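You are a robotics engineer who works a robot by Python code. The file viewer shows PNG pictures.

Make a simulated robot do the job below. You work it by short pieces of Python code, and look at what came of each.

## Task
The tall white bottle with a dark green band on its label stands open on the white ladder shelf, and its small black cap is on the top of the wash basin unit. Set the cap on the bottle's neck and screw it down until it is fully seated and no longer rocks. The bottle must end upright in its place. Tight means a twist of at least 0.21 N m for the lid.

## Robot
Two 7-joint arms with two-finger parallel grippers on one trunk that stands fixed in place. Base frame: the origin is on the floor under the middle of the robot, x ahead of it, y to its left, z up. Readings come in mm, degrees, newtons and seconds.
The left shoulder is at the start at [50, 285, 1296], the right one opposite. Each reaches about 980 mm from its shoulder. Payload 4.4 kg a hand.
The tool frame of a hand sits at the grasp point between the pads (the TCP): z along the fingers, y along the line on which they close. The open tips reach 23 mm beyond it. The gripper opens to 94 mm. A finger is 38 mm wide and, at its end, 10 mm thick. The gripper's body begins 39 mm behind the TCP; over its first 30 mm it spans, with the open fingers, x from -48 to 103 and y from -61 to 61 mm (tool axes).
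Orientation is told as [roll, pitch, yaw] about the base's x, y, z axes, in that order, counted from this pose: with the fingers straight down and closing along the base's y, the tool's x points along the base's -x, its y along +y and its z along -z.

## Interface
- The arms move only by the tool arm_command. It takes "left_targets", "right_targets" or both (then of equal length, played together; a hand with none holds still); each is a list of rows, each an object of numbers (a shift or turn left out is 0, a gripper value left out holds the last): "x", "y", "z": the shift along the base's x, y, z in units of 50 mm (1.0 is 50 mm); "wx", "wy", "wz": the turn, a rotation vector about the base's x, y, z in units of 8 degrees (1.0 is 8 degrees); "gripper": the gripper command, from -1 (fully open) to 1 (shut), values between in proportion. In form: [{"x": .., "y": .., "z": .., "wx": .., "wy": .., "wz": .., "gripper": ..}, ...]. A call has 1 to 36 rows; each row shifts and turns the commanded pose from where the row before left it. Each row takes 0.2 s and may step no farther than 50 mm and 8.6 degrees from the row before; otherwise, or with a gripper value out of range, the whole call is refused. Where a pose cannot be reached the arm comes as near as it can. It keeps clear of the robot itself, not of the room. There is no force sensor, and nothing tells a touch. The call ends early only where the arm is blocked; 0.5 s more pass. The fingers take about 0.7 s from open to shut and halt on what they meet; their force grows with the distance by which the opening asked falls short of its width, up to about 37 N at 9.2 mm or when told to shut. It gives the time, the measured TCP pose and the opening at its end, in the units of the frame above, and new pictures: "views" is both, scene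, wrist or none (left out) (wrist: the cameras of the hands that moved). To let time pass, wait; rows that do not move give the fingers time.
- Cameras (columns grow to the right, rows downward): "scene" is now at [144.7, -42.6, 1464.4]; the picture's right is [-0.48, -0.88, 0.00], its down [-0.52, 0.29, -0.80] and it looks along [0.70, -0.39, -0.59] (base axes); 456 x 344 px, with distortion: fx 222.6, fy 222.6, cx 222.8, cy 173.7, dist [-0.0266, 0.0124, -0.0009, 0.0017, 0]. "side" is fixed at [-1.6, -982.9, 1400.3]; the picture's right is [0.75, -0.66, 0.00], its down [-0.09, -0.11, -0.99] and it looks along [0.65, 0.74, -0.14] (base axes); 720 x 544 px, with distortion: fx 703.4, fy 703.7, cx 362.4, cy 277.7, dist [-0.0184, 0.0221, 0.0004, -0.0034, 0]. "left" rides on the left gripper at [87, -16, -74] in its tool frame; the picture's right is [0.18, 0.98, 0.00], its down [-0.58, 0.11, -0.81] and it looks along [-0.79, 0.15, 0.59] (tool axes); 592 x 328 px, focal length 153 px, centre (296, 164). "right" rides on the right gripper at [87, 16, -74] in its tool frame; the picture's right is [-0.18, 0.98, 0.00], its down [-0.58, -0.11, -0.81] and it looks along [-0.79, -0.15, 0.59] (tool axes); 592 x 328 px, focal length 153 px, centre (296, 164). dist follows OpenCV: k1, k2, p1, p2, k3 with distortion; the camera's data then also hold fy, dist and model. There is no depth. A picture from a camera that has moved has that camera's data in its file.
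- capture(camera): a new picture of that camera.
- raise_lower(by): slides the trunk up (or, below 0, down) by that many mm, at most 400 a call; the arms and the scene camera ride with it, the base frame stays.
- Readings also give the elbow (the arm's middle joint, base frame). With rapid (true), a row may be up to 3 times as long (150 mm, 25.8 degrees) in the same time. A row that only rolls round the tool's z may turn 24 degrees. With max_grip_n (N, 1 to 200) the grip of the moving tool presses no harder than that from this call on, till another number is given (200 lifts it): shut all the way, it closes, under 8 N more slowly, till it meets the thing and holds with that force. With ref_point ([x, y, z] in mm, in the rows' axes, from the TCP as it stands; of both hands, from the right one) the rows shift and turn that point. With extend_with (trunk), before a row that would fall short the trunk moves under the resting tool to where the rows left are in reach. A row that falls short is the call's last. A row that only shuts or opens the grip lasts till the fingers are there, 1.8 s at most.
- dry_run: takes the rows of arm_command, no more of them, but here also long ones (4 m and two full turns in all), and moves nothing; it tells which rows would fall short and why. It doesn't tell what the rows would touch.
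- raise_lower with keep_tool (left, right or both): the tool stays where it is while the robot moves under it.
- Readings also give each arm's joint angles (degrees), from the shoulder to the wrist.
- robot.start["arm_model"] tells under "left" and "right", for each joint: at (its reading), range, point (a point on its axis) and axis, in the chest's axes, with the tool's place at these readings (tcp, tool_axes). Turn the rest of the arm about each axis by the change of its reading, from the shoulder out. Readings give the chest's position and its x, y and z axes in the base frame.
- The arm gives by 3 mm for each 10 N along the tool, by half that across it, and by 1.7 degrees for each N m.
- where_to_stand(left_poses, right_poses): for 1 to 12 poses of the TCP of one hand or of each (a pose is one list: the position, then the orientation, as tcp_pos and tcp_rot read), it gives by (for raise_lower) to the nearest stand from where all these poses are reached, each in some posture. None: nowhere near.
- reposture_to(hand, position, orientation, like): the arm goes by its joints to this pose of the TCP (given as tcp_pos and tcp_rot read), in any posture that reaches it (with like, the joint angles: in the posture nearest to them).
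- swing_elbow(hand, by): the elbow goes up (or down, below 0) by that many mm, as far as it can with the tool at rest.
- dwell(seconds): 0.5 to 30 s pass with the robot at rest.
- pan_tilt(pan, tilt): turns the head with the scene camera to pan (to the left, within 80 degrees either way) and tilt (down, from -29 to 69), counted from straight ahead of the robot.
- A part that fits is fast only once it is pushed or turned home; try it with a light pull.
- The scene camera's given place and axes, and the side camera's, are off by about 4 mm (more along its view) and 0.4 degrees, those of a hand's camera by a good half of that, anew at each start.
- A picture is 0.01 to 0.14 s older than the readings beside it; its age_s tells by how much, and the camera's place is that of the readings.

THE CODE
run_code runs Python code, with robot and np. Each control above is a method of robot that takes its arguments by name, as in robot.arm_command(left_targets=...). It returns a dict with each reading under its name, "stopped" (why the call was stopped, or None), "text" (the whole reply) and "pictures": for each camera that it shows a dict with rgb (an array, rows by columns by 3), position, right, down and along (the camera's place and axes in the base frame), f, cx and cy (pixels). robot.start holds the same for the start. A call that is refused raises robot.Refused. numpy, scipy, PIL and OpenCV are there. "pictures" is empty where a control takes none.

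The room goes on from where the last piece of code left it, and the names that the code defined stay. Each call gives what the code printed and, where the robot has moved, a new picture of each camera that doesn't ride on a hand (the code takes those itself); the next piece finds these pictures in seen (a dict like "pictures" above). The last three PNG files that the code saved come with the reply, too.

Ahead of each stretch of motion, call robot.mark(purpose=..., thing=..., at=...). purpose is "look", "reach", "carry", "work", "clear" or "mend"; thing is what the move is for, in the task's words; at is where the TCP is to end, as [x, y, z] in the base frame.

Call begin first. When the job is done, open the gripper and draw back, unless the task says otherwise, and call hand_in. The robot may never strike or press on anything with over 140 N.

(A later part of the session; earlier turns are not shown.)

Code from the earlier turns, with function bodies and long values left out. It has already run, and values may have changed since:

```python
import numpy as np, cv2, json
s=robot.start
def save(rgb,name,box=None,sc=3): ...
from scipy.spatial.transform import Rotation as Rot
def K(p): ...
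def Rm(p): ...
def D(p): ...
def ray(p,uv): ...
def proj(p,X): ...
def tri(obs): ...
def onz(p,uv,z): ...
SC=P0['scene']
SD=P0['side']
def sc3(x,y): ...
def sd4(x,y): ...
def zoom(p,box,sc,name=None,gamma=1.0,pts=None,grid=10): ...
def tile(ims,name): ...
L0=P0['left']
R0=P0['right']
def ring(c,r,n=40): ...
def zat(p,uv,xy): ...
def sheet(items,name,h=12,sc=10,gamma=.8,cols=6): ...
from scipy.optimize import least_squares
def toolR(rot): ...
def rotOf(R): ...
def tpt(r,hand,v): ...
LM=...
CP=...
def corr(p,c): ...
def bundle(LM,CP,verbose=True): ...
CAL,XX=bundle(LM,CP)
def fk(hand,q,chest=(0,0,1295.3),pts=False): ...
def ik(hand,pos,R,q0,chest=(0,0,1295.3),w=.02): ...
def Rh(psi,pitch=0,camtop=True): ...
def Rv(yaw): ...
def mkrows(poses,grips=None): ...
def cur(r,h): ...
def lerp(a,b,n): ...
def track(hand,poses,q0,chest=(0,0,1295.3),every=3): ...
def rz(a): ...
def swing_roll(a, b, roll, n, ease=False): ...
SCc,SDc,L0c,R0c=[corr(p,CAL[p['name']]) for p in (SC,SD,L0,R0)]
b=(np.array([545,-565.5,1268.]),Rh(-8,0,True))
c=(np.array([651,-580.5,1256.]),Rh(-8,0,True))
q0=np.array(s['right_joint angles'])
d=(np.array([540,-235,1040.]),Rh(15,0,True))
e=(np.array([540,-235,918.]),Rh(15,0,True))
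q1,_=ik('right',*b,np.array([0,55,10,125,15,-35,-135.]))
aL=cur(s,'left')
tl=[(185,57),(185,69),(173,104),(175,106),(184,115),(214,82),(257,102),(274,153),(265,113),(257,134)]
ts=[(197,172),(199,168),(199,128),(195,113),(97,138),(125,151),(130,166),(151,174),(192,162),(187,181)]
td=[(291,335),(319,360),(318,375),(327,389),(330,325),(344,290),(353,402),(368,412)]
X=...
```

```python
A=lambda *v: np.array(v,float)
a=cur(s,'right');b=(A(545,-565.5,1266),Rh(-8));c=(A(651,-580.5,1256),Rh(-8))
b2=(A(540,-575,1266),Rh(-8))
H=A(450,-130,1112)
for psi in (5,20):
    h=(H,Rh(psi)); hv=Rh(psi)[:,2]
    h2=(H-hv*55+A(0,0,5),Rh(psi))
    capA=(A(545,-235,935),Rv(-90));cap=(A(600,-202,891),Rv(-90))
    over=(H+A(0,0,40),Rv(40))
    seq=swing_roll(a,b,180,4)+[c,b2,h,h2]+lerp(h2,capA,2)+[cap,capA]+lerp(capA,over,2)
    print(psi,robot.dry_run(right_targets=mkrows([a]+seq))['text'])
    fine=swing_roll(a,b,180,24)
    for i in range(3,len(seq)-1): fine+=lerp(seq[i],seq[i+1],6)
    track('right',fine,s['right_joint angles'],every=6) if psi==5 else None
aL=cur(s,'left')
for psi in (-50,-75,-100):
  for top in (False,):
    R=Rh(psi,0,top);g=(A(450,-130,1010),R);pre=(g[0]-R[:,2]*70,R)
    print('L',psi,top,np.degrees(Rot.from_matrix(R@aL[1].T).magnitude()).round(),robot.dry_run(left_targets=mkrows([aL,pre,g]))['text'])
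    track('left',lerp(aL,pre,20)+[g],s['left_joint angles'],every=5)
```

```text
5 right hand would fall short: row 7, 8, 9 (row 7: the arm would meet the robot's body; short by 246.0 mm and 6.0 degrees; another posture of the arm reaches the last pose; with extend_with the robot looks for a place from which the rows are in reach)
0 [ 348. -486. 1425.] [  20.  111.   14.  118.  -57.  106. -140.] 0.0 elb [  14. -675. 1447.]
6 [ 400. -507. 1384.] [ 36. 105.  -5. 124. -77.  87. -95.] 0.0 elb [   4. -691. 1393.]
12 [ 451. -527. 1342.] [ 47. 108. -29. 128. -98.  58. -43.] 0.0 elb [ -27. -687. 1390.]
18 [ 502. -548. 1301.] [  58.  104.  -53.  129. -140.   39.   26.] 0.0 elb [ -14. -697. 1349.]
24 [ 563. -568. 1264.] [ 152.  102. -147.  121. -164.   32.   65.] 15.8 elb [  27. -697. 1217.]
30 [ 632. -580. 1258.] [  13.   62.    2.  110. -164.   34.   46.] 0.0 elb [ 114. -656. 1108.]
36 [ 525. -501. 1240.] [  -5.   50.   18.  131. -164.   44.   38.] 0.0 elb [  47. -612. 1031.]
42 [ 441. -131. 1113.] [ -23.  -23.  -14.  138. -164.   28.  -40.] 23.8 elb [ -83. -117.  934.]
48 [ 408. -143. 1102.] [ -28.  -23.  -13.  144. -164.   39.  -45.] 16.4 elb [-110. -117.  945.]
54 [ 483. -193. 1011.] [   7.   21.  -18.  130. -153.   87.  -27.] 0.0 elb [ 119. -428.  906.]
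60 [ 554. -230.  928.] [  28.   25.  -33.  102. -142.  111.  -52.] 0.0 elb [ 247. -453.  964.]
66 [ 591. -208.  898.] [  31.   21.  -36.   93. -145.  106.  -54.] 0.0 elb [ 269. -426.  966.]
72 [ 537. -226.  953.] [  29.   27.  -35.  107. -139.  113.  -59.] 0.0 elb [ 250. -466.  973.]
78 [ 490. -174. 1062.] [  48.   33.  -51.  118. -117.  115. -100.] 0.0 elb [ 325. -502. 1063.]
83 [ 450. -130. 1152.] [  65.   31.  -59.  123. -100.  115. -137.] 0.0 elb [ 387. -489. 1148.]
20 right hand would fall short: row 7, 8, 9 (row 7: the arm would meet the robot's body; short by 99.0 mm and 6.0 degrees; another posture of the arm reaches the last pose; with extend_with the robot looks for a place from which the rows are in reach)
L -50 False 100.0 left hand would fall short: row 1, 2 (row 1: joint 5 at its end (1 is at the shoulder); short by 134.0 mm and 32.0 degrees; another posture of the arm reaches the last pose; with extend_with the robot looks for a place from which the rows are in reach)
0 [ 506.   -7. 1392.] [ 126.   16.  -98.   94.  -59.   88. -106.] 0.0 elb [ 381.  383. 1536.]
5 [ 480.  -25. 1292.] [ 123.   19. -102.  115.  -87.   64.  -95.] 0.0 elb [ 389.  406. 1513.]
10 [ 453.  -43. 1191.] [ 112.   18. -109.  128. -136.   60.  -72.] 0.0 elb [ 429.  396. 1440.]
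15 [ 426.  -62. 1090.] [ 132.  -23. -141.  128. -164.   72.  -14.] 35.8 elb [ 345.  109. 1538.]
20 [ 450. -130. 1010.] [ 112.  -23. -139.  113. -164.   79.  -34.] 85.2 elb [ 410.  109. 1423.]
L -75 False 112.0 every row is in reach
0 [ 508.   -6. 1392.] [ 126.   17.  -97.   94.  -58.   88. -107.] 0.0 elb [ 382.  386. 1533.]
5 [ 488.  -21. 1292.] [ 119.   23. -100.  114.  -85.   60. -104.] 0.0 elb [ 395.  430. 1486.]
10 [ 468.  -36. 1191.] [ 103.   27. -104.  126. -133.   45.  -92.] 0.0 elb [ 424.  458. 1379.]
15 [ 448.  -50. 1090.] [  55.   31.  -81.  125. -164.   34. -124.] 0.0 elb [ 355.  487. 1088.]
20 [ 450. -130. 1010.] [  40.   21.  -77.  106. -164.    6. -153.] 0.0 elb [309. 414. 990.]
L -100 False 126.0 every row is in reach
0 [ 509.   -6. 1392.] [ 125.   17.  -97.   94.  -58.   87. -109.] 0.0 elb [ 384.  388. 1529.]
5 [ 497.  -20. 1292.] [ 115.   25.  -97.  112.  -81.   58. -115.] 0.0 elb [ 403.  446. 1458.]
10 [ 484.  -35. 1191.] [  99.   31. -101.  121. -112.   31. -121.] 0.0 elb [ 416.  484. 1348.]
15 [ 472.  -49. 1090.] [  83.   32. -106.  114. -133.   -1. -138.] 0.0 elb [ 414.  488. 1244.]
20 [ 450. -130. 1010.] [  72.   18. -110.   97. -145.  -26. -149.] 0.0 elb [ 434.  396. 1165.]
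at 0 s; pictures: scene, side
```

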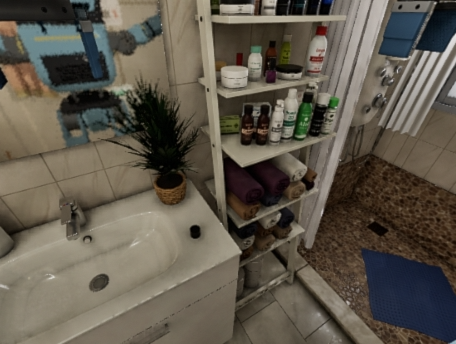

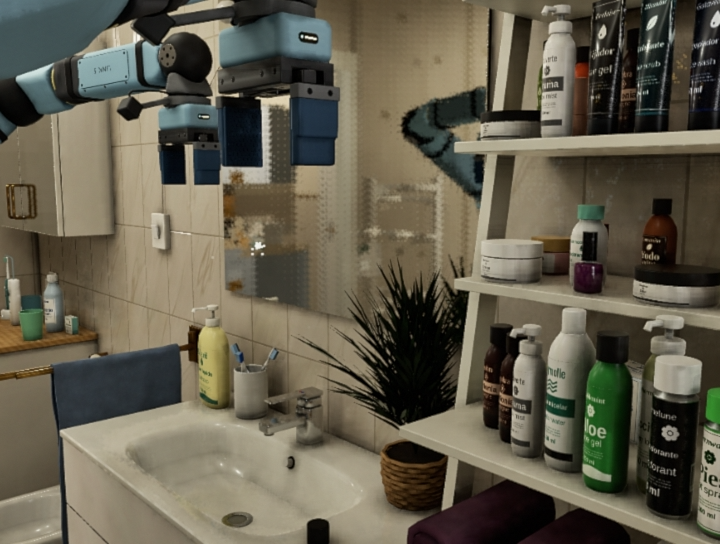

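```python
def short(t): return t[:150]
for H in (A(490,-100,1112),A(490,-60,1150),A(480,-140,1080)):
  for psi in (30,45,60):
    h=(H,Rh(psi)); hv=Rh(psi)[:,2]
    h2=(H-hv*55+A(0,0,5),Rh(psi))
    capA=(A(545,-235,935),Rv(-60));cap=(A(600,-202,891),Rv(-60))
    over=(H+A(0,0,40),Rv(40));on=(H+A(0,0,5),Rv(40))
    seq=swing_roll(a,b,180,4)+[c,b2,h,h2]+lerp(h2,capA,2)+[cap,capA]+lerp(capA,over,2)+[on]
    print(H,psi,short(robot.dry_run(right_targets=mkrows([a]+seq))['text']))
  for psi in (-50,-60,-70,-80):
    R=Rh(psi,0,False);g=(H-A(0,0,100),R);pre=(g[0]-R[:,2]*70,R)
    print('   L',psi,short(robot.dry_run(left_targets=mkrows([aL,pre,g]))['text']))
```

```text
[ 490. -100. 1112.] 30 every row is in reach
[ 490. -100. 1112.] 45 every row is in reach
[ 490. -100. 1112.] 60 every row is in reach
   L -50 left hand would fall short: row 1, 2 (row 1: joint 5 at its end (1 is at the shoulder); short by 130.0 mm and 32.0 degrees; another posture of the arm
   L -60 every row is in reach
   L -70 every row is in reach
   L -80 every row is in reach
[ 490.  -60. 1150.] 30 right hand would fall short: row 7, 8, 14 (row 7: the arm would meet the robot's body; short by 115.0 mm and 8.0 degrees; another posture of the arm r
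[ 490.  -60. 1150.] 45 right hand would fall short: row 14 (row 14: the arm would meet the other arm; short by 6.0 mm and 2.0 degrees; another posture of the arm reaches the
[ 490.  -60. 1150.] 60 right hand would fall short: row 14 (row 14: the arm would meet the other arm; short by 6.0 mm and 2.0 degrees; another posture of the arm reaches the
   L -50 left hand would fall short: row 1, 2 (row 1: joint 5 at its end (1 is at the shoulder); short by 109.0 mm and 30.0 degrees; another posture of the arm
   L -60 every row is in reach
   L -70 every row is in reach
   L -80 every row is in reach
[ 480. -140. 1080.] 30 every row is in reach
[ 480. -140. 1080.] 45 every row is in reach
[ 480. -140. 1080.] 60 every row is in reach
   L -50 left hand would fall short: row 1, 2 (row 1: joint 5 at its end (1 is at the shoulder); short by 147.0 mm and 33.0 degrees; another posture of the arm
   L -60 left hand would fall short: row 1, 2 (row 1: joint 5 at its end (1 is at the shoulder); short by 133.0 mm and 31.0 degrees; another posture of the arm
   L -70 every row is in reach
   L -80 every row is in reach
at 0 s; pictures: scene, side
```

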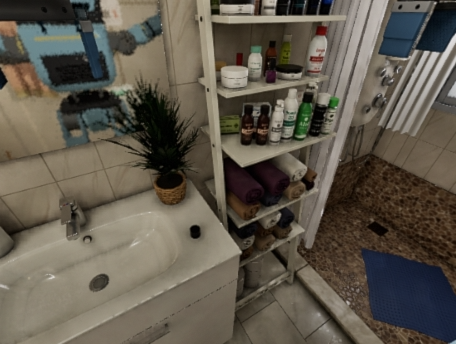

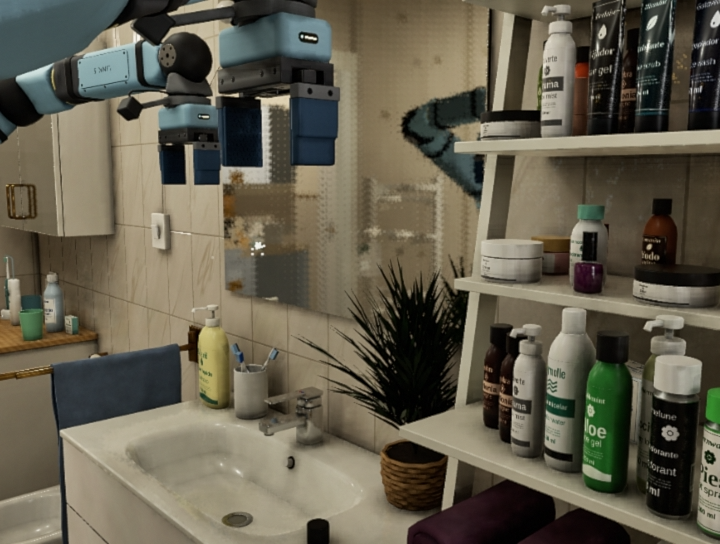

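```python
def G(w): return float(np.clip(1-2*w/94,-1,1))
def ang(Ra,Rb): return np.degrees(Rot.from_matrix(Rb@Ra.T).magnitude())
def ease(n,ramp=3):
    v=np.array([min(1,(i+.7)/(ramp+.4),(n-i-.3)/(ramp+.4)) for i in range(n)]);return np.cumsum(v)/v.sum()
def retime(dense,mm=35,deg=8,ramp=3,n=None):
    # dense: list of poses incl. the start; gives eased rows within the step limits
    d=[max(np.linalg.norm(dense[i+1][0]-dense[i][0])/mm,ang(dense[i][1],dense[i+1][1])/deg)+1e-9 for i in range(len(dense)-1)]
    S=np.r_[0,np.cumsum(d)]
    if n is None:
        n=1
        while np.diff(np.r_[0,ease(n,ramp)]).max()*S[-1]>1: n+=1
    out=[]
    for t in ease(n,ramp)*S[-1]:
        i=min(np.searchsorted(S,t,'right')-1,len(d)-1);f=(t-S[i])/d[i]
        w=Rot.from_matrix(dense[i+1][1]@dense[i][1].T).as_rotvec()
        out.append((dense[i][0]+(dense[i+1][0]-dense[i][0])*f,Rot.from_rotvec(w*f).as_matrix()@dense[i][1]))
    return out
CMD={'right':cur(s,'right'),'left':cur(s,'left')}
LAST=s
def show(r):
    print('t',r['time'],'stopped',r['stopped'])
    for h in('left','right'):
        p,R=cur(r,h);print(h,p,r[h+'_tcp_rot'],'w',r[h+'_grip_width'],'err',(p-CMD[h][0]).round(1),np.degrees(Rot.from_matrix(R@CMD[h][1].T).as_rotvec()).round(2),'q',r[h+'_joint angles'],'elb',r[h+'_elbow'])
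    print('chest',r['chest position'])
def go(right=None,left=None,gr=None,gl=None,dry=False,**kw):
    global LAST
    k={}
    if right is not None: k['right_targets']=mkrows([CMD['right']]+right,gr)
    if left is not None: k['left_targets']=mkrows([CMD['left']]+left,gl)
    if dry: return robot.dry_run(**k)['text']
    r=robot.arm_command(**k,**kw)
    if right is not None: CMD['right']=right[-1]
    if left is not None: CMD['left']=left[-1]
    LAST=r; show(r)
    if r['stopped']: print(r['text'])
    return r
def cap_(name):
    p=robot.capture(camera=name)['pictures'][name];p['name']=name;return p
b=(A(560,-567.5,1264),Rh(-8))
ps=retime([a]+swing_roll(a,b,180,60),deg=8.3,ramp=2)
print(len(ps)); t=go(right=ps,dry=True);print(t)
if t.startswith('every'):
    robot.mark(purpose='reach',thing='tall white bottle',at=[651,-580,1256])
    n=len(ps);gr=[G(94-50*min(1,max(0,(i-8)/10))) for i in range(n)]
    r=go(right=ps,gr=gr)
    R1=cap_('right');SD1=cap_('side');SC1=cap_('scene')
    save(R1['rgb'],'a.png',None,2.5)
```

```text
27
every row is in reach
t 7.5 stopped None
left [ 512.1   -3.3 1412.6] [0.0, 0.0, -0.1] w 94.1 err [ 0.3 -0.4  0.2] [0. 0. 0.] q [127.1, 14.9, -97.4, 89.2, -54.3, 93.4, -107.0] elb [378.1, 374.6, 1535.6]
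right [ 549.5 -565.9 1274.1] [61.0, 81.3, -126.3] w 44.0 err [-10.5   1.6  10.1] [-6.98  5.19  0.7 ] q [152.3, 102.9, -145.9, 122.9, -163.5, 36.4, 57.2] elb [23.1, -696.0, 1212.7]
chest [-0.4, 0.6, 1293.4]
at 7 s; pictures: scene, side, a.png
```

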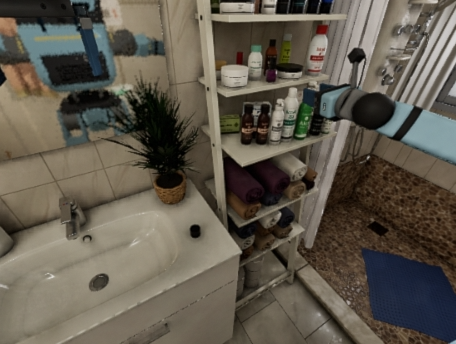

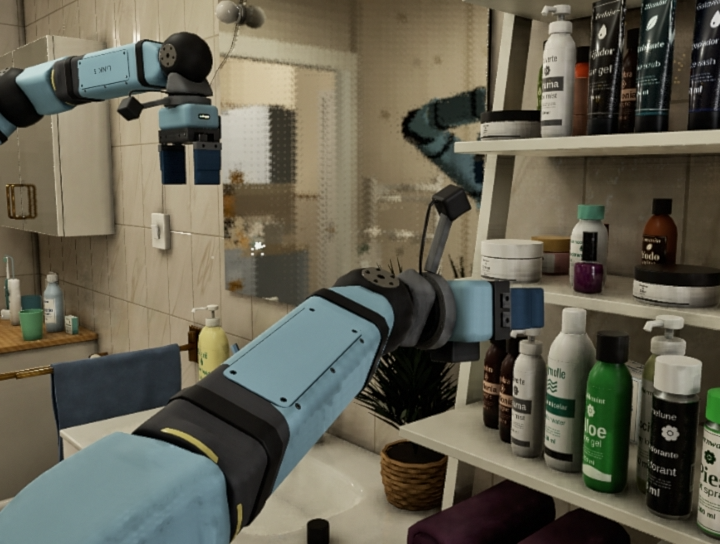

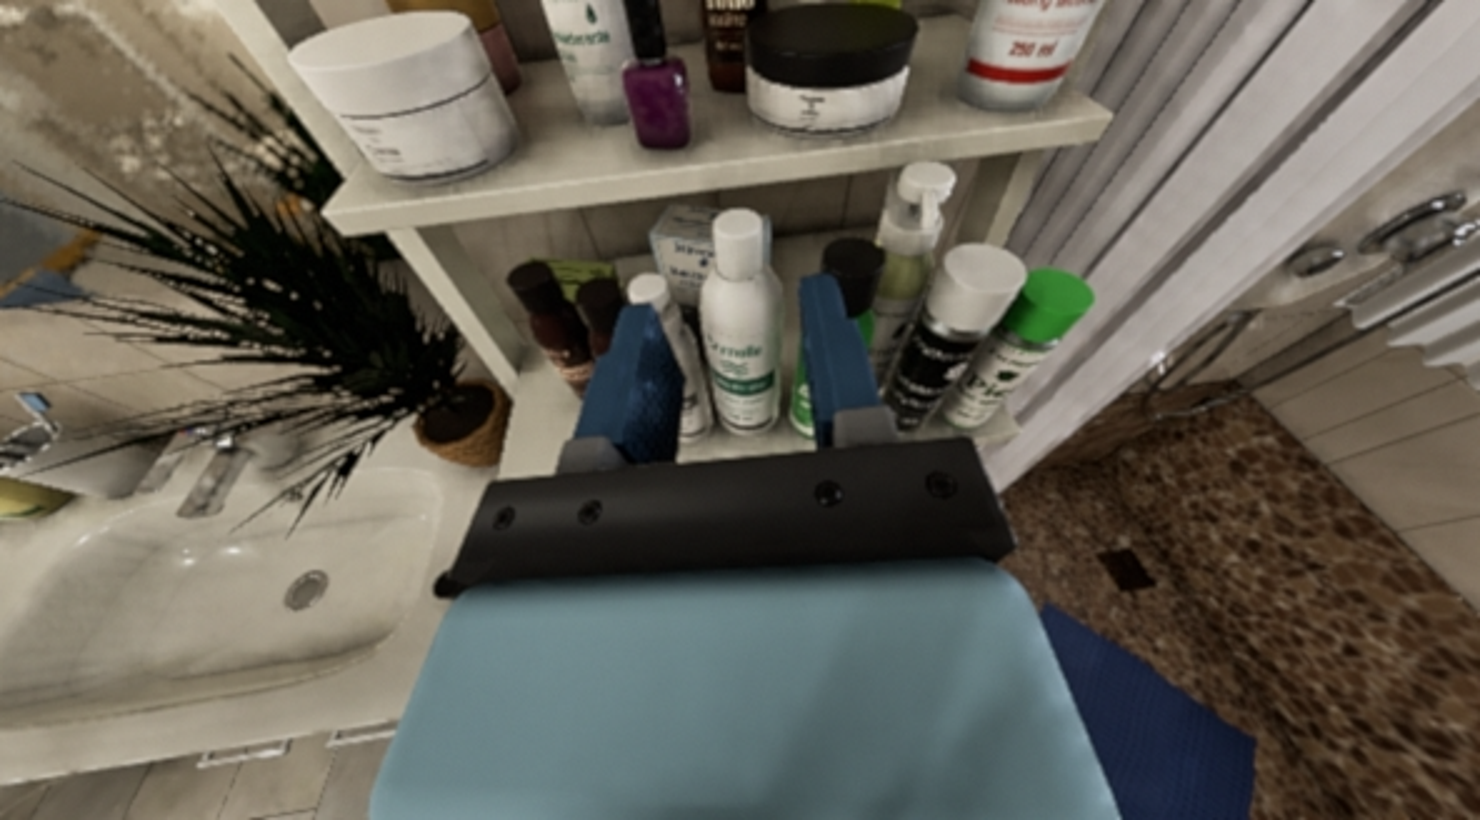

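```python
print(r['text'])
CMD['right']=cur(r,'right')
b=(A(560,-567.5,1264),Rh(-8))
print(robot.dry_run(right_targets=mkrows([CMD['right'],b,c,b2,(A(490,-100,1112),Rh(35))]))['text'])
q0=np.array(r['right_joint angles']);ch=np.array(r['chest position'])
print(fk('right',q0,ch)[0])
for seed in ([0,60,10,125,-160,35,45],[0,55,10,125,15,-35,-135.],[150,100,-140,122,-150,35,55],[60,105,-50,122,-130,35,40],[20,80,0,122,-150,35,40]):
    q1,e=ik('right',*b,np.array(seed,float),ch);print(q1.round(),round(e,2))
    for t in np.linspace(0,1,7):
        p,R,P=fk('right',q0+(q1-q0)*t,ch,pts=True);print('   ',p.round(),R[:,2].round(2),R[:,0].round(2),'elb',P[3].round(),'wr',P[5].round())
```

```text
time: 7.5
left_tcp_pos: [512.1, -3.3, 1412.6]
left_tcp_rot: [0.0, 0.0, -0.1]
left_grip_width: 94.1
left_joint angles: [127.1, 14.9, -97.4, 89.2, -54.3, 93.4, -107.0]
left_elbow: [378.1, 374.6, 1535.6]
right_tcp_pos: [549.5, -565.9, 1274.1]
right_tcp_rot: [61.0, 81.3, -126.3]
right_grip_width: 44.0
right_joint angles: [152.3, 102.9, -145.9, 122.9, -163.5, 36.4, 57.2]
right_elbow: [23.1, -696.0, 1212.7]
right hand out of reach, approached as far as the arm can: row 26 (row 26: joint 3, 5 at its end (1 is at the shoulder); short by 10.0 mm and 6.0 degrees)
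right joints allow a turn about the tool's z of: [110.0, -230.0]
trunk travel left (down, up): [-375.0, 188.0]
chest position: [-0.4, 0.6, 1293.4]
chest axes: [[1.0, 0.0, -0.0003], [0.0, 1.0, 0.0002], [0.0003, -0.0002, 1.0]]
head pan, tilt: [-28.8, 36.5]
right hand would fall short: row 1, 2, 3, 4 (row 1: joint 3, 5 at its end (1 is at the shoulder); short by 14.0 mm and 8.0 degrees; another posture of the arm reaches the last pose; with extend_with the robot looks for a place from which the rows are in reach)
[ 548.9330946  -565.61443649 1273.95615266]
[  -4.   61.   19.  121. -160.   38.   44.] 0.0
    [ 549. -566. 1274.] [ 0.99 -0.13 -0.07] [0.09 0.12 0.99] elb [  26. -696. 1212.] wr [ 389. -544. 1286.]
    [ 555. -558. 1323.] [ 0.99 -0.13 -0.04] [0.08 0.29 0.95] elb [  35. -704. 1271.] wr [ 394. -537. 1330.]
    [ 580. -505. 1351.] [ 1.   -0.04 -0.02] [0.03 0.39 0.92] elb [  78. -704. 1298.] wr [ 418. -499. 1355.]
    [ 602. -447. 1356.] [1.   0.07 0.  ] [-0.03  0.37  0.93] elb [ 127. -697. 1281.] wr [ 440. -459. 1356.]
    [ 611. -425. 1342.] [0.99 0.12 0.03] [-0.06  0.27  0.96] elb [ 151. -686. 1224.] wr [ 450. -445. 1338.]
    [ 603. -466. 1312.] [1.   0.05 0.04] [-0.04  0.12  0.99] elb [ 129. -672. 1150.] wr [ 441. -475. 1306.]
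    [ 560. -567. 1264.] [ 0.99 -0.14  0.  ] [-0. -0.  1.] elb [  55. -653. 1092.] wr [ 400. -545. 1264.]
[  -4.   60.   19.  121.   20.  -38. -137.] 0.0
    [ 549. -566. 1274.] [ 0.99 -0.13 -0.07] [0.09 0.12 0.99] elb [  26. -696. 1212.] wr [ 389. -544. 1286.]
    [ 551. -506. 1305.] [ 0.97  0.19 -0.15] [0.08 0.35 0.93] elb [  35. -704. 1271.] wr [ 394. -537. 1330.]
    [ 557. -417. 1346.] [ 0.86  0.51 -0.05] [-0.17  0.39  0.91] elb [  79. -704. 1298.] wr [ 418. -499. 1355.]
    [ 562. -356. 1388.] [0.75 0.63 0.2 ] [-0.42  0.21  0.88] elb [ 128. -697. 1281.] wr [ 440. -458. 1356.]
    [ 577. -369. 1407.] [0.78 0.46 0.42] [-0.5   0.05  0.86] elb [ 152. -686. 1223.] wr [ 450. -445. 1339.]
    [ 591. -455. 1365.] [0.92 0.12 0.36] [-0.37  0.01  0.93] elb [ 130. -671. 1149.] wr [ 441. -474. 1306.]
    [ 560. -567. 1264.] [ 0.99 -0.14  0.  ] [-0. -0.  1.] elb [  55. -652. 1090.] wr [ 400. -545. 1264.]
[ 152.  103. -147.  121. -164.   32.   65.] 14.67
    [ 549. -566. 1274.] [ 0.99 -0.13 -0.07] [0.09 0.12 0.99] elb [  26. -696. 1212.] wr [ 389. -544. 1286.]
    [ 550. -566. 1273.] [ 0.99 -0.13 -0.07] [0.09 0.1  0.99] elb [  26. -696. 1212.] wr [ 390. -546. 1285.]
    [ 551. -567. 1272.] [ 0.99 -0.12 -0.07] [0.08 0.08 0.99] elb [  26. -696. 1212.] wr [ 391. -548. 1284.]
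    [ 552. -568. 1271.] [ 0.99 -0.11 -0.07] [0.08 0.06 1.  ] elb [  26. -696. 1212.] wr [ 392. -550. 1282.]
    [ 553. -569. 1270.] [ 0.99 -0.11 -0.07] [0.07 0.04 1.  ] elb [  26. -696. 1212.] wr [ 393. -551. 1281.]
    [ 554. -570. 1269.] [ 0.99 -0.1  -0.07] [0.07 0.01 1.  ] elb [  26. -696. 1211.] wr [ 394. -553. 1280.]
    [ 555. -571. 1268.] [ 0.99 -0.1  -0.06] [ 0.06 -0.01  1.  ] elb [  26. -696. 1211.] wr [ 395. -555. 1278.]
[ 152.  103. -147.  121. -164.   32.   65.] 14.67
    [ 549. -566. 1274.] [ 0.99 -0.13 -0.07] [0.09 0.12 0.99] elb [  26. -696. 1212.] wr [ 389. -544. 1286.]
    [ 550. -566. 1273.] [ 0.99 -0.13 -0.07] [0.09 0.1  0.99] elb [  26. -696. 1212.] wr [ 390. -546. 1285.]
    [ 551. -567. 1272.] [ 0.99 -0.12 -0.07] [0.08 0.08 0.99] elb [  26. -696. 1212.] wr [ 391. -548. 1284.]
    [ 552. -568. 1271.] [ 0.99 -0.11 -0.07] [0.08 0.06 1.  ] elb [  26. -696. 1212.] wr [ 392. -550. 1282.]
    [ 553. -569. 1270.] [ 0.99 -0.11 -0.07] [0.07 0.04 1.  ] elb [  26. -696. 1212.] wr [ 393. -551. 1281.]
    [ 554. -570. 1269.] [ 0.99 -0.1  -0.07] [0.07 0.01 1.  ] elb [  26. -696. 1211.] wr [ 394. -553. 1280.]
    [ 555. -571. 1268.] [ 0.99 -0.1  -0.06] [ 0.06 -0.01  1.  ] elb [  26. -696. 1211.] wr [ 395. -555. 1278.]
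[  -3.   59.   19.  121. -159.   39.   41.] 0.01
    [ 549. -566. 1274.] [ 0.99 -0.13 -0.07] [0.09 0.12 0.99] elb [  26. -696. 1212.] wr [ 389. -544. 1286.]
    [ 556. -556. 1325.] [ 0.99 -0.13 -0.04] [0.08 0.3  0.95] elb [  36. -704. 1272.] wr [ 395. -536. 1332.]
    [ 581. -501. 1355.] [ 1.   -0.03 -0.02] [0.03 0.4  0.92] elb [  82. -704. 1299.] wr [ 419. -496. 1358.]
    [ 603. -440. 1360.] [1.   0.08 0.  ] [-0.04  0.38  0.92] elb [ 133. -696. 1280.] wr [ 442. -454. 1359.]
    [ 612. -419. 1347.] [0.99 0.13 0.03] [-0.07  0.27  0.96] elb [ 158. -684. 1220.] wr [ 452. -440. 1342.]
    [ 604. -462. 1315.] [1.   0.06 0.04] [-0.05  0.12  0.99] elb [ 135. -668. 1143.] wr [ 443. -472. 1309.]
    [ 560. -567. 1264.] [ 0.99 -0.14 -0.  ] [ 0. -0.  1.] elb [  58. -647. 1082.] wr [ 400. -545. 1264.]
at 7 s; pictures: scene, side
```

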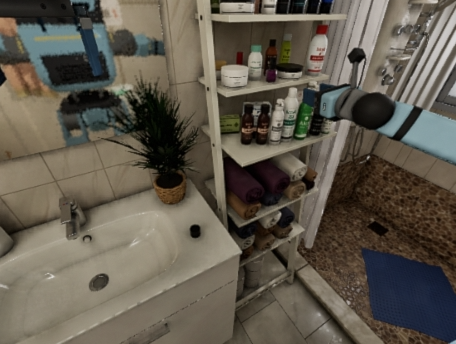

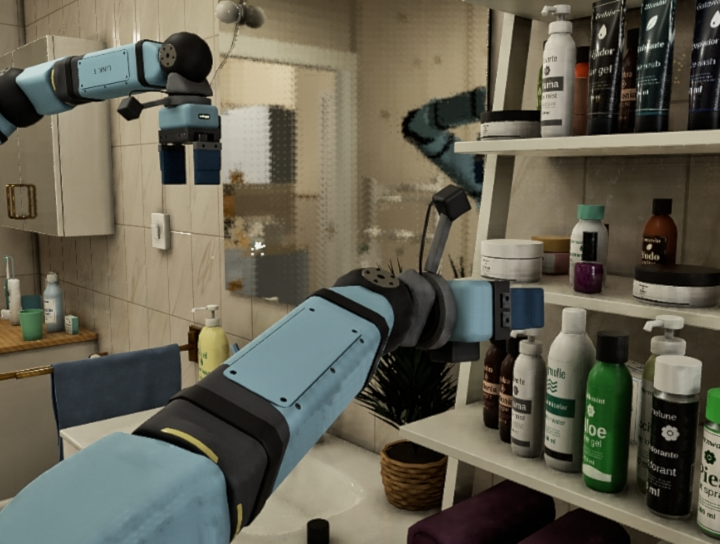

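```python
H=A(490,-100,1112)
def seqR(rollsign):
    h=(H,Rh(35)); hv=Rh(35)[:,2]
    h2=(H-hv*55+A(0,0,5),Rh(35))
    capA=(A(535,-250,900),Rv(35));cap=(A(600,-202,891),Rv(35))
    f=lerp(b,c,3)+lerp(c,b2,3)+lerp(b2,h,18)+lerp(h,h2,3)+swing_roll(h2,capA,180*rollsign,24)+lerp(capA,cap,3)+lerp(cap,capA,3)
    return f,capA
for nm,seed,sg in (('unflipped',[-4,61,19,121,-160,38,44],-1),('flipped',[-4,60,19,121,20,-38,-137],1)):
    print(nm); f,capA=seqR(sg)
    up=(A(470,-220,1150),Rv(35 if sg<0 else 120)); over=(H+A(0,0,40),Rv(60 if sg<0 else 180))
    f+=lerp(capA,up,9)+lerp(up,over,6)
    track('right',f,seed,every=3)
zoom(R1,(245,70,365,185),9,'a.png',gamma=.9,pts=proj(corr(R1,CAL['right']),[XX['neck'],XX['gcap']]))
zoom(R1,(0,40,220,230),6,'b.png',gamma=.7,pts=proj(corr(R1,CAL['right']),[[588,-220,1122],[597,-231,1103],[648,-72,1146],XX['ushc'],XX['drain']]))
```

```text
unflipped
0 [ 590. -572. 1261.] [   3.   61.   12.  117. -162.   37.   44.] 0.0 elb [  81. -653. 1095.]
3 [ 614. -579. 1259.] [   9.   60.    8.  113. -161.   36.   42.] 0.0 elb [ 102. -649. 1091.]
6 [ 537. -549. 1257.] [  -8.   57.   23.  126. -157.   38.   39.] 0.0 elb [  38. -640. 1071.]
9 [ 529. -469. 1232.] [  -6.   53.   15.  131. -161.   38.   39.] 0.0 elb [  45. -625. 1047.]
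12 [ 521. -390. 1206.] [  -2.   47.    6.  135. -164.   39.   36.] 0.0 elb [  60. -595. 1012.]
15 [ 512. -311. 1180.] [   1.   37.   -3.  138. -164.   40.   25.] 0.0 elb [  76. -538.  960.]
18 [ 504. -232. 1155.] [   2.   27.  -11.  137. -164.   40.   15.] 0.0 elb [  83. -474.  921.]
21 [ 496. -153. 1129.] [   2.   19.  -19.  135. -164.   38.    6.] 0.0 elb [  84. -416.  897.]
24 [ 475. -111. 1114.] [   0.   16.  -24.  135. -164.   37.    2.] 0.0 elb [  71. -396.  890.]
27 [ 449. -136. 1108.] [  -2.   23.  -23.  139. -164.   39.   -0.] 0.0 elb [  53. -443.  906.]
30 [ 460. -151. 1081.] [   4.   33.  -28.  138. -164.   47.  -12.] 0.0 elb [  93. -505.  940.]
33 [ 471. -166. 1054.] [  13.   42.  -36.  135. -160.   53.  -26.] 0.0 elb [ 138. -559.  988.]
36 [ 482. -181. 1027.] [  23.   48.  -45.  132. -152.   58.  -45.] 0.0 elb [ 176. -589. 1034.]
39 [ 494. -196.  999.] [  32.   51.  -53.  128. -144.   63.  -67.] 0.0 elb [ 208. -601. 1067.]
42 [ 505. -211.  972.] [  40.   51.  -61.  122. -135.   68.  -91.] 0.0 elb [ 235. -601. 1089.]
45 [ 516. -225.  945.] [  46.   50.  -67.  116. -128.   74. -116.] 0.0 elb [ 261. -594. 1104.]
48 [ 527. -240.  918.] [  51.   48.  -73.  109. -121.   80. -141.] 0.0 elb [ 285. -582. 1113.]
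51 [ 557. -234.  897.] [  55.   42.  -76.   99. -117.   84. -159.] 0.0 elb [ 318. -552. 1112.]
54 [ 578. -218.  894.] [  56.   39.  -76.   95. -117.   84. -160.] 0.0 elb [ 334. -531. 1108.]
57 [ 528. -247.  928.] [  55.   46.  -75.  107. -116.   86. -157.] 0.0 elb [ 302. -576. 1126.]
60 [ 506. -237. 1011.] [  60.   48.  -72.  115. -110.   94. -152.] 0.0 elb [ 309. -585. 1154.]
63 [ 484. -227. 1094.] [  66.   48.  -68.  121. -102.  101. -147.] 0.0 elb [ 322. -585. 1183.]
66 [ 473. -200. 1150.] [  71.   44.  -66.  122.  -96.  106. -145.] 0.0 elb [ 350. -565. 1202.]
69 [ 483. -140. 1151.] [  73.   35.  -68.  118.  -97.  107. -153.] 0.0 elb [ 390. -513. 1200.]
71 [ 490. -100. 1152.] [  74.   30.  -70.  114.  -98.  107. -159.] 0.0 elb [ 412. -476. 1201.]
flipped
0 [ 590. -572. 1261.] [   3.   60.   12.  117.   19.  -37. -137.] 0.0 elb [  82. -651. 1091.]
3 [ 614. -579. 1259.] [   9.   59.    8.  113.   19.  -36. -139.] 0.0 elb [ 103. -647. 1088.]
6 [ 537. -549. 1257.] [  -7.   56.   23.  126.   23.  -38. -142.] 0.0 elb [  39. -639. 1068.]
9 [ 529. -469. 1232.] [  -5.   53.   15.  131.   19.  -38. -142.] 0.0 elb [  46. -623. 1045.]
12 [ 521. -390. 1206.] [  -2.   48.    5.  135.   15.  -38. -143.] 0.0 elb [  60. -600. 1017.]
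15 [ 512. -311. 1180.] [   2.   43.   -6.  138.   11.  -38. -145.] 0.0 elb [  79. -569.  987.]
18 [ 504. -232. 1155.] [   5.   37.  -17.  137.    7.  -38. -149.] 0.0 elb [  98. -531.  958.]
21 [ 496. -153. 1129.] [   8.   30.  -28.  135.    4.  -36. -153.] 0.0 elb [ 116. -489.  934.]
24 [ 475. -111. 1114.] [   7.   28.  -33.  135.    2.  -34. -155.] 0.0 elb [ 114. -472.  924.]
27 [ 449. -136. 1108.] [   2.   31.  -29.  139.    7.  -37. -150.] 0.0 elb [  82. -496.  933.]
30 [ 460. -151. 1081.] [   2.   29.  -25.  138.   19.  -48. -138.] 0.0 elb [  80. -482.  925.]
33 [ 471. -166. 1054.] [   2.   24.  -20.  135.   26.  -61. -124.] 0.0 elb [  81. -451.  910.]
36 [ 482. -181. 1027.] [   3.   18.  -15.  132.   27.  -75. -109.] 0.0 elb [  88. -410.  896.]
39 [ 494. -196.  999.] [  4.  12. -11. 128.  25. -88. -94.] 0.0 elb [ 101. -367.  886.]
42 [ 505. -211.  972.] [   7.    6.   -8.  122.   20. -100.  -78.] 0.0 elb [ 118. -325.  882.]
45 [ 516. -225.  945.] [   9.    1.   -5.  116.   11. -109.  -62.] 0.0 elb [ 137. -289.  884.]
48 [ 527. -240.  918.] [  12.   -3.   -2.  109.    1. -115.  -47.] 0.0 elb [ 157. -260.  890.]
51 [ 557. -234.  897.] [  17.  -17.    8.   99.  -20. -113.  -47.] 0.0 elb [ 189. -165.  917.]
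54 [ 578. -218.  894.] [  20.  -18.    8.   95.  -21. -112.  -45.] 0.0 elb [ 204. -160.  925.]
57 [ 528. -247.  928.] [  16.  -23.   13.  107.  -29. -115.  -65.] 3.6 elb [ 179. -125.  928.]
60 [ 506. -237. 1011.] [  15.  -23.    6.  118.  -31. -115.  -93.] 40.3 elb [ 166. -123.  925.]
63 [ 484. -227. 1094.] [  15.  -23.   -0.  127.  -35. -115. -122.] 76.1 elb [ 168. -121.  927.]
66 [ 473. -200. 1150.] [  16.  -23.   -7.  131.  -37. -115. -147.] 100.4 elb [ 175. -119.  930.]
69 [ 483. -140. 1151.] [  16.  -23.  -14.  128.  -32. -115. -166.] 100.8 elb [ 174. -116.  931.]
71 [ 490. -100. 1152.] [  17.  -23.  -18.  124.  -25. -115. -172.] 101.7 elb [ 180. -115.  933.]
at 7 s; pictures: a.png, b.png
```

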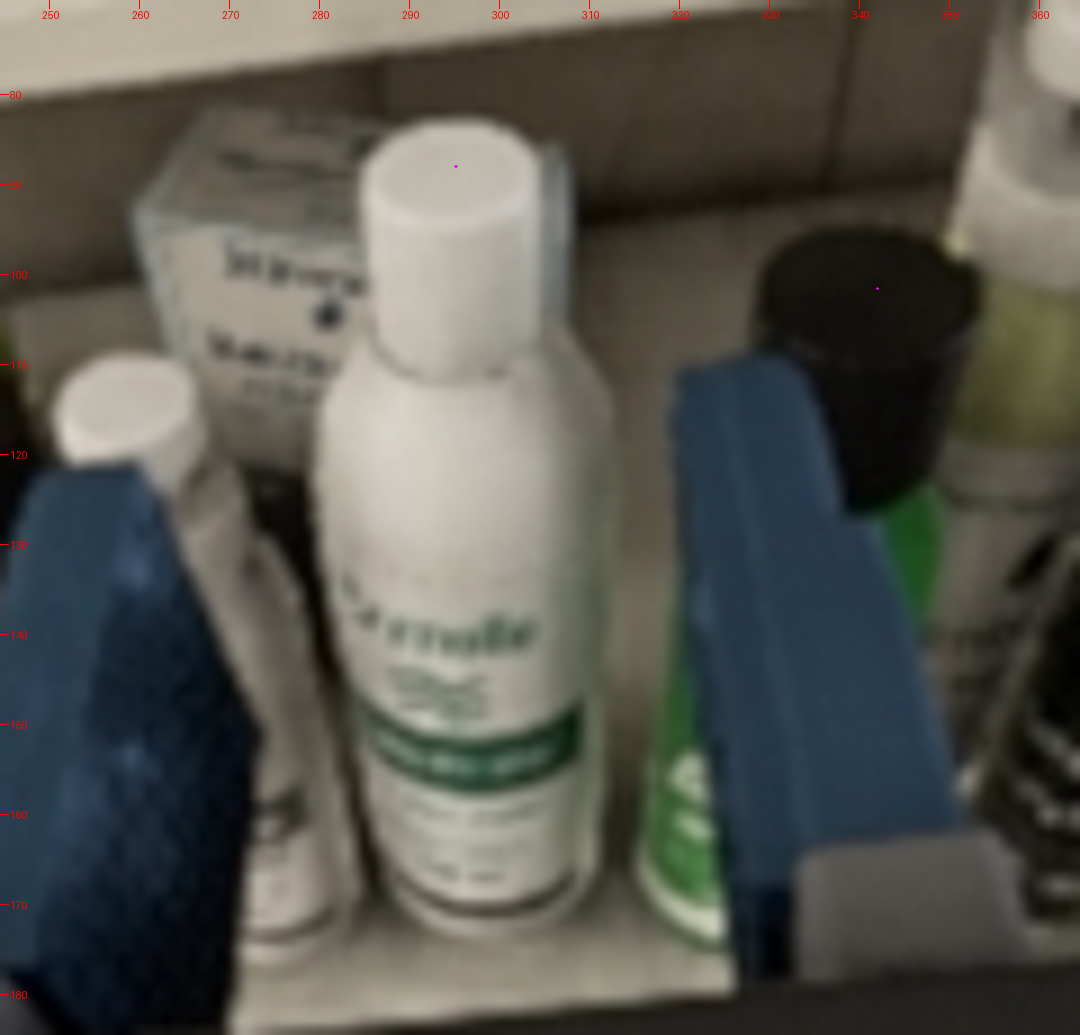

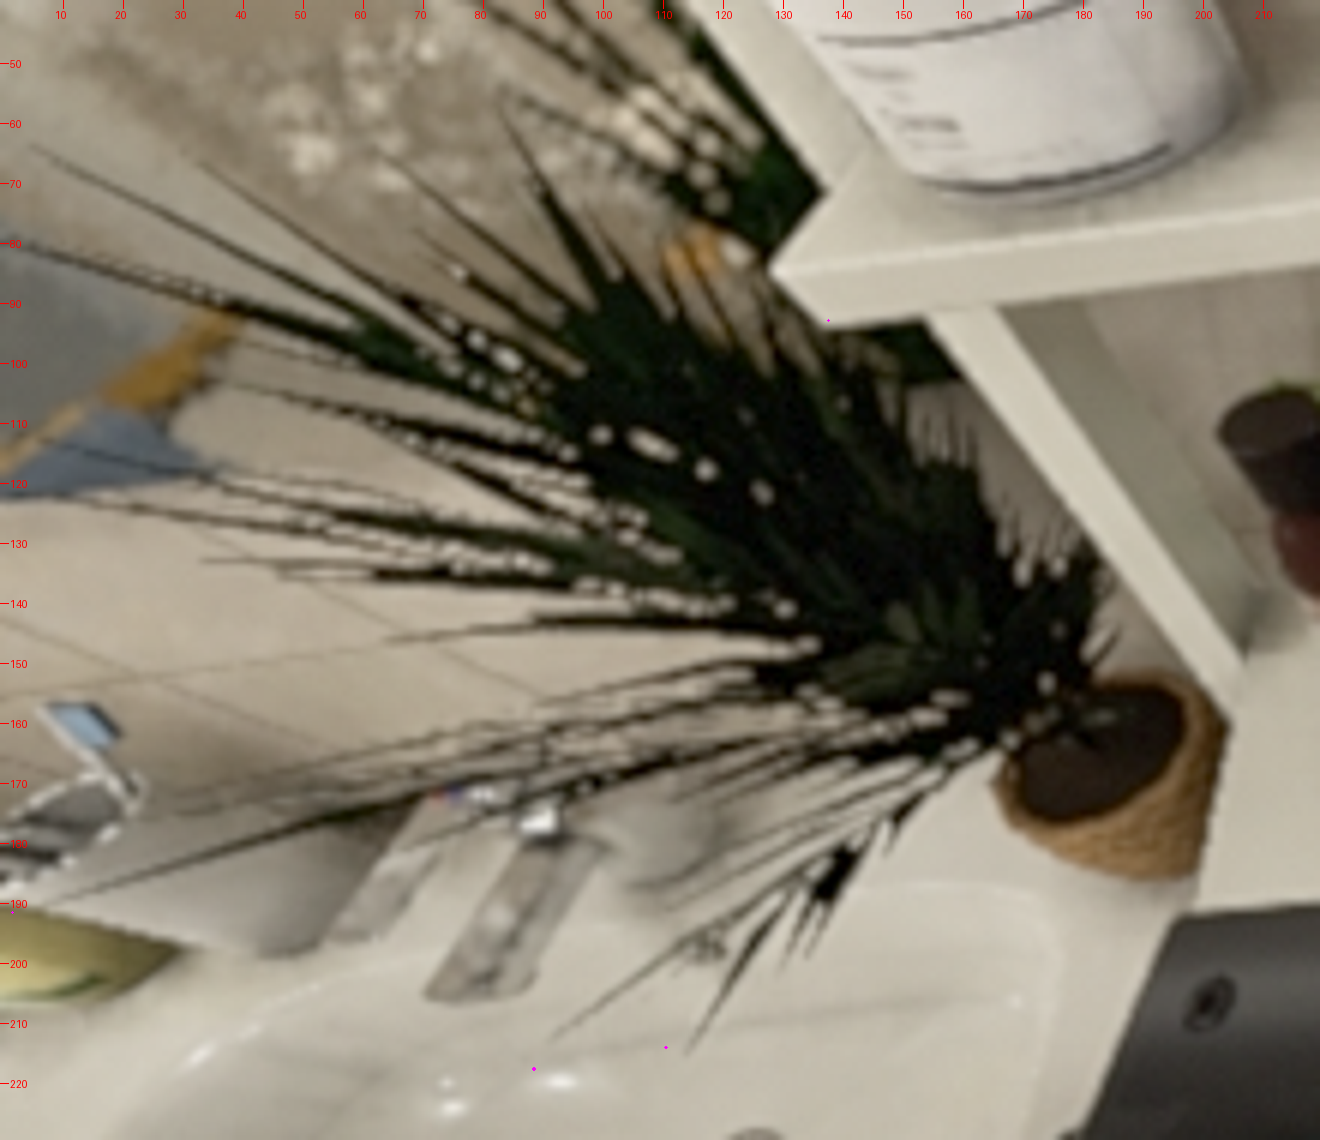

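```python
LM['neck'].append((R1,(294.5,88.3)));LM['gcap'].append((R1,(341,102.3)));LM['ushc'].append((R1,(138,93.9)));LM['drain'].append((R1,(122.2,235.7)))
LM['pump']=[(R1,(258.4,113.7)),(SD,(531.5,325.6)),(SC,(279.7,100.3))]
CAL,XX=bundle(LM,CP)
R1c=corr(R1,CAL['right']);SDc=corr(SD,CAL['side'])
N=XX['neck']
pts=np.vstack([ring(N,12.5),ring(N-A(0,0,24),12.5),ring(N-A(0,0,54),25.5),ring(A(N[0],N[1],1090),25.5)])
tile([zoom(R1,(265,70,335,185),9,gamma=.9,pts=proj(R1c,pts)),zoom(SD1,(490,275,620,480),5,gamma=.8,pts=proj(SDc,np.vstack([pts,[tpt(r,'right',(x,y,23)) for x in(-19,19) for y in(-32,-22,22,32)]])))],'a.png')
b=(A(560,-567.5,1264),Rh(-8))
for j2 in (60,66,72,78):
    def f(q):
        p,Rt=fk('right',q,ch);return np.r_[p-b[0],np.degrees(Rot.from_matrix(Rt@b[1].T).as_rotvec())*3,q[1]-j2]
    q=least_squares(f,[-10,j2,25,121,-150,38,40]).x;print(q.round(),fk('right',q,ch,True)[2][3].round())
```

```text
scene [ 2.07  1.81  7.43  0.21 -0.69  0.  ]
side [-1.78  1.47 -4.72  0.09 -0.11  0.  ]
left [-0.17  0.4  -0.25 -0.   -0.01 -0.01]
right [ 2.29 -0.13 -1.01  0.05 -0.2  -0.08]
drain [654.5 122.  751.1] [(0.2, -0.1), (0.3, -0.1), (0.5, 0.1), (-0.2, -0.4), (-0.1, 0.0)]
shc [ 600.3 -369.2 1072.1] [(-0.7, -0.2), (-0.8, 0.5), (-0.4, 0.5), (-0.4, -0.3)]
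ushc [ 700.5 -371.5 1252.4] [(0.0, 0.1), (0.2, -0.3), (0.1, -0.2), (-0.0, -0.1)]
s1 [ 753.4 -351.8 1076.1] [(0.1, -0.1), (0.1, -0.0)]
s2 [ 780.6 -350.3 1258.6] [(-0.0, 0.0), (-0.0, 0.0)]
s3 [ 810.3 -350.8 1437.6] [(0.0, -0.0), (0.0, -0.0)]
tsh [ 695.7 -371.2 1431.7] [(0.0, -0.0), (-0.0, 0.1)]
bR [ 470.9 -300.3  858.2] [(0.2, 0.2), (0.1, 0.2)]
bL [469.6 539.6 858.6] [(-0.2, -0.0), (-0.1, 0.0)]
cap [ 599.6 -202.1  886.2] [(0.3, -0.0), (0.5, 0.4), (0.0, -0.2), (1.3, 0.5)]
neck [ 656.5 -581.1 1259.1] [(-0.0, -0.2), (0.4, -0.5), (0.1, -0.5), (-0.0, 0.2)]
gcap [ 638.4 -636.5 1244.6] [(0.1, 0.2), (-0.2, 0.3), (0.0, 0.6), (0.0, -0.0)]
pump [ 651.  -530.8 1234. ] [(0.1, -0.1), (-0.2, -0.1), (-0.0, 0.3)]
[(0.9, -0.1), (-1.5, -0.1), (0.5, 0.5), (0.7, -0.1), (-1.4, -0.2), (0.5, -0.3)]
[  -4.   60.   19.  121. -160.   38.   43.] [  56. -651. 1088.]
[  -8.   66.   20.  121. -165.   36.   53.] [  45. -671. 1128.]
[ -15.   72.   22.  121. -171.   35.   65.] [  37. -686. 1170.]
[ -25.   78.   28.  121. -177.   34.   77.] [  32. -697. 1215.]
at 7 s; pictures: a.png
```

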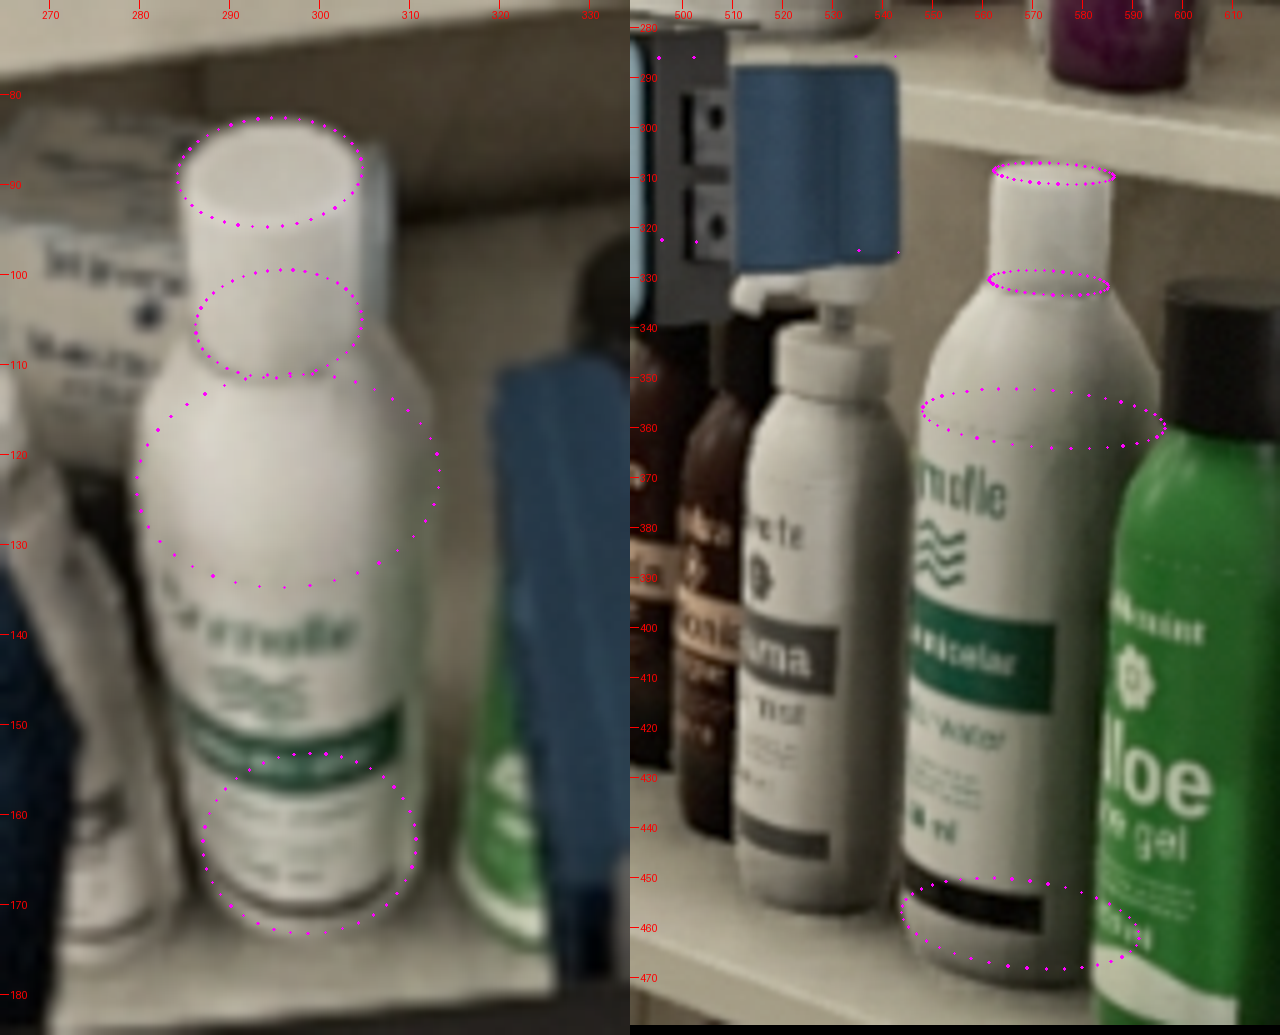

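```python
for pit in (15,22):
    print('pitch',pit)
    Rg=Rh(-8,pit); c=(A(652.5,-580.5,1257.5),Rg); b=(c[0]-Rg[:,2]*85,Rg); b2=(A(540,-575,1268),Rg)
    q1,e=ik('right',*b,A(0,58,15,121,-145,45,35),ch);print(b[0].round(),q1.round(),e)
    for t in np.linspace(0,1,7):
        p,R,P=fk('right',q0+(q1-q0)*t,ch,pts=True);print('   ',p.round(),R[:,2].round(2),R[:,0].round(2),'elb',P[3].round())
    h=(H,Rh(35,pit)); h2=(H-h[1][:,2]*55,h[1]); capA=(A(535,-250,900),Rv(35))
    track('right',lerp(b,c,3)+lerp(c,b2,3)+lerp(b2,h,18)+lerp(h,h2,3)+swing_roll(h2,capA,-180,24),q1,ch,every=5)
```

```text
pitch 15
[ 571. -569. 1279.] [   6.   67.   15.  119. -142.   53.   35.] 0.0026380726991259117
    [ 549. -566. 1274.] [ 0.99 -0.13 -0.07] [0.09 0.12 0.99] elb [  26. -696. 1212.]
    [ 550. -574. 1319.] [ 0.98 -0.18 -0.08] [0.12 0.25 0.96] elb [  29. -703. 1265.]
    [ 570. -542. 1350.] [ 0.99 -0.15 -0.08] [0.13 0.33 0.94] elb [  63. -705. 1296.]
    [ 593. -499. 1359.] [ 0.99 -0.08 -0.1 ] [0.13 0.33 0.93] elb [ 106. -701. 1291.]
    [ 605. -477. 1349.] [ 0.99 -0.04 -0.14] [0.14 0.26 0.96] elb [ 135. -694. 1252.]
    [ 602. -498. 1321.] [ 0.98 -0.05 -0.19] [0.19 0.12 0.97] elb [ 130. -684. 1192.]
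    [ 571. -569. 1279.] [ 0.96 -0.13 -0.26] [ 0.26 -0.04  0.97] elb [  84. -672. 1135.]
0 [ 598. -573. 1272.] [  13.   66.    7.  115. -143.   52.   35.] 0.0 elb [ 106. -669. 1132.]
5 [ 540. -575. 1268.] [  -0.   60.   24.  122. -140.   56.   28.] 0.0 elb [  66. -651. 1088.]
10 [ 526. -443. 1225.] [   2.   55.   12.  133. -146.   56.   31.] 0.0 elb [  78. -631. 1057.]
15 [ 512. -311. 1181.] [   9.   46.   -7.  139. -155.   57.   30.] 0.0 elb [ 116. -586. 1008.]
20 [ 498. -179. 1138.] [  14.   34.  -26.  138. -163.   57.   25.] 0.0 elb [ 154. -512.  956.]
25 [ 461. -120. 1121.] [   7.   20.  -26.  140. -163.   59.   10.] 0.0 elb [ 116. -423.  902.]
30 [ 461. -150. 1089.] [  14.   35.  -32.  139. -157.   64.   -8.] 0.0 elb [ 152. -519.  960.]
35 [ 480. -175. 1041.] [  27.   46.  -44.  133. -147.   68.  -38.] 0.0 elb [ 198. -577. 1031.]
40 [ 498. -200.  994.] [  38.   50.  -56.  125. -136.   72.  -76.] 0.0 elb [ 234. -594. 1077.]
45 [ 517. -225.  947.] [  47.   49.  -67.  115. -126.   78. -117.] 0.0 elb [ 267. -589. 1101.]
50 [ 535. -250.  900.] [  53.   45.  -75.  104. -117.   84. -159.] 0.0 elb [ 300. -570. 1113.]
pitch 22
[ 574. -570. 1289.] [  11.   72.   10.  117. -134.   58.   35.] 0.006282532383785531
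    [ 549. -566. 1274.] [ 0.99 -0.13 -0.07] [0.09 0.12 0.99] elb [  26. -696. 1212.]
    [ 547. -584. 1314.] [ 0.97 -0.2  -0.1 ] [0.14 0.22 0.97] elb [  25. -703. 1261.]
    [ 563. -565. 1344.] [ 0.97 -0.2  -0.12] [0.17 0.28 0.94] elb [  51. -705. 1292.]
    [ 583. -533. 1355.] [ 0.97 -0.16 -0.16] [0.2  0.28 0.94] elb [  88. -703. 1295.]
    [ 597. -512. 1347.] [ 0.97 -0.12 -0.22] [0.24 0.22 0.95] elb [ 117. -699. 1269.]
    [ 597. -521. 1324.] [ 0.95 -0.1  -0.29] [0.3  0.1  0.95] elb [ 122. -692. 1223.]
    [ 574. -570. 1289.] [ 0.92 -0.13 -0.37] [ 0.37 -0.05  0.93] elb [  94. -685. 1173.]
0 [ 600. -573. 1279.] [  19.   69.    2.  113. -136.   58.   33.] 0.0 elb [ 116. -678. 1160.]
5 [ 540. -575. 1268.] [   2.   62.   23.  121. -135.   63.   27.] 0.0 elb [  76. -660. 1106.]
10 [ 526. -443. 1225.] [   6.   58.   10.  132. -140.   62.   31.] 0.0 elb [  91. -644. 1079.]
15 [ 512. -311. 1181.] [  14.   49.  -10.  138. -149.   64.   31.] 0.0 elb [ 136. -599. 1028.]
20 [ 498. -179. 1138.] [  19.   36.  -28.  138. -159.   65.   27.] 0.0 elb [ 180. -523.  972.]
25 [ 462. -119. 1126.] [  19.   31.  -35.  140. -162.   66.   25.] 0.0 elb [ 184. -492.  954.]
30 [ 463. -149. 1094.] [  27.   43.  -43.  139. -153.   67.    3.] 0.0 elb [ 206. -563. 1020.]
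35 [ 481. -175. 1045.] [  38.   50.  -55.  132. -143.   68.  -32.] 0.0 elb [ 234. -596. 1079.]
40 [ 499. -200.  997.] [  48.   52.  -66.  124. -132.   71.  -72.] 0.0 elb [ 259. -602. 1114.]
45 [ 517. -225.  948.] [  55.   50.  -76.  115. -122.   75. -114.] 0.0 elb [ 285. -594. 1133.]
50 [ 535. -250.  900.] [  59.   46.  -83.  104. -114.   80. -157.] 0.0 elb [ 313. -574. 1140.]
at 7 s; pictures: none, as the robot has not moved
```

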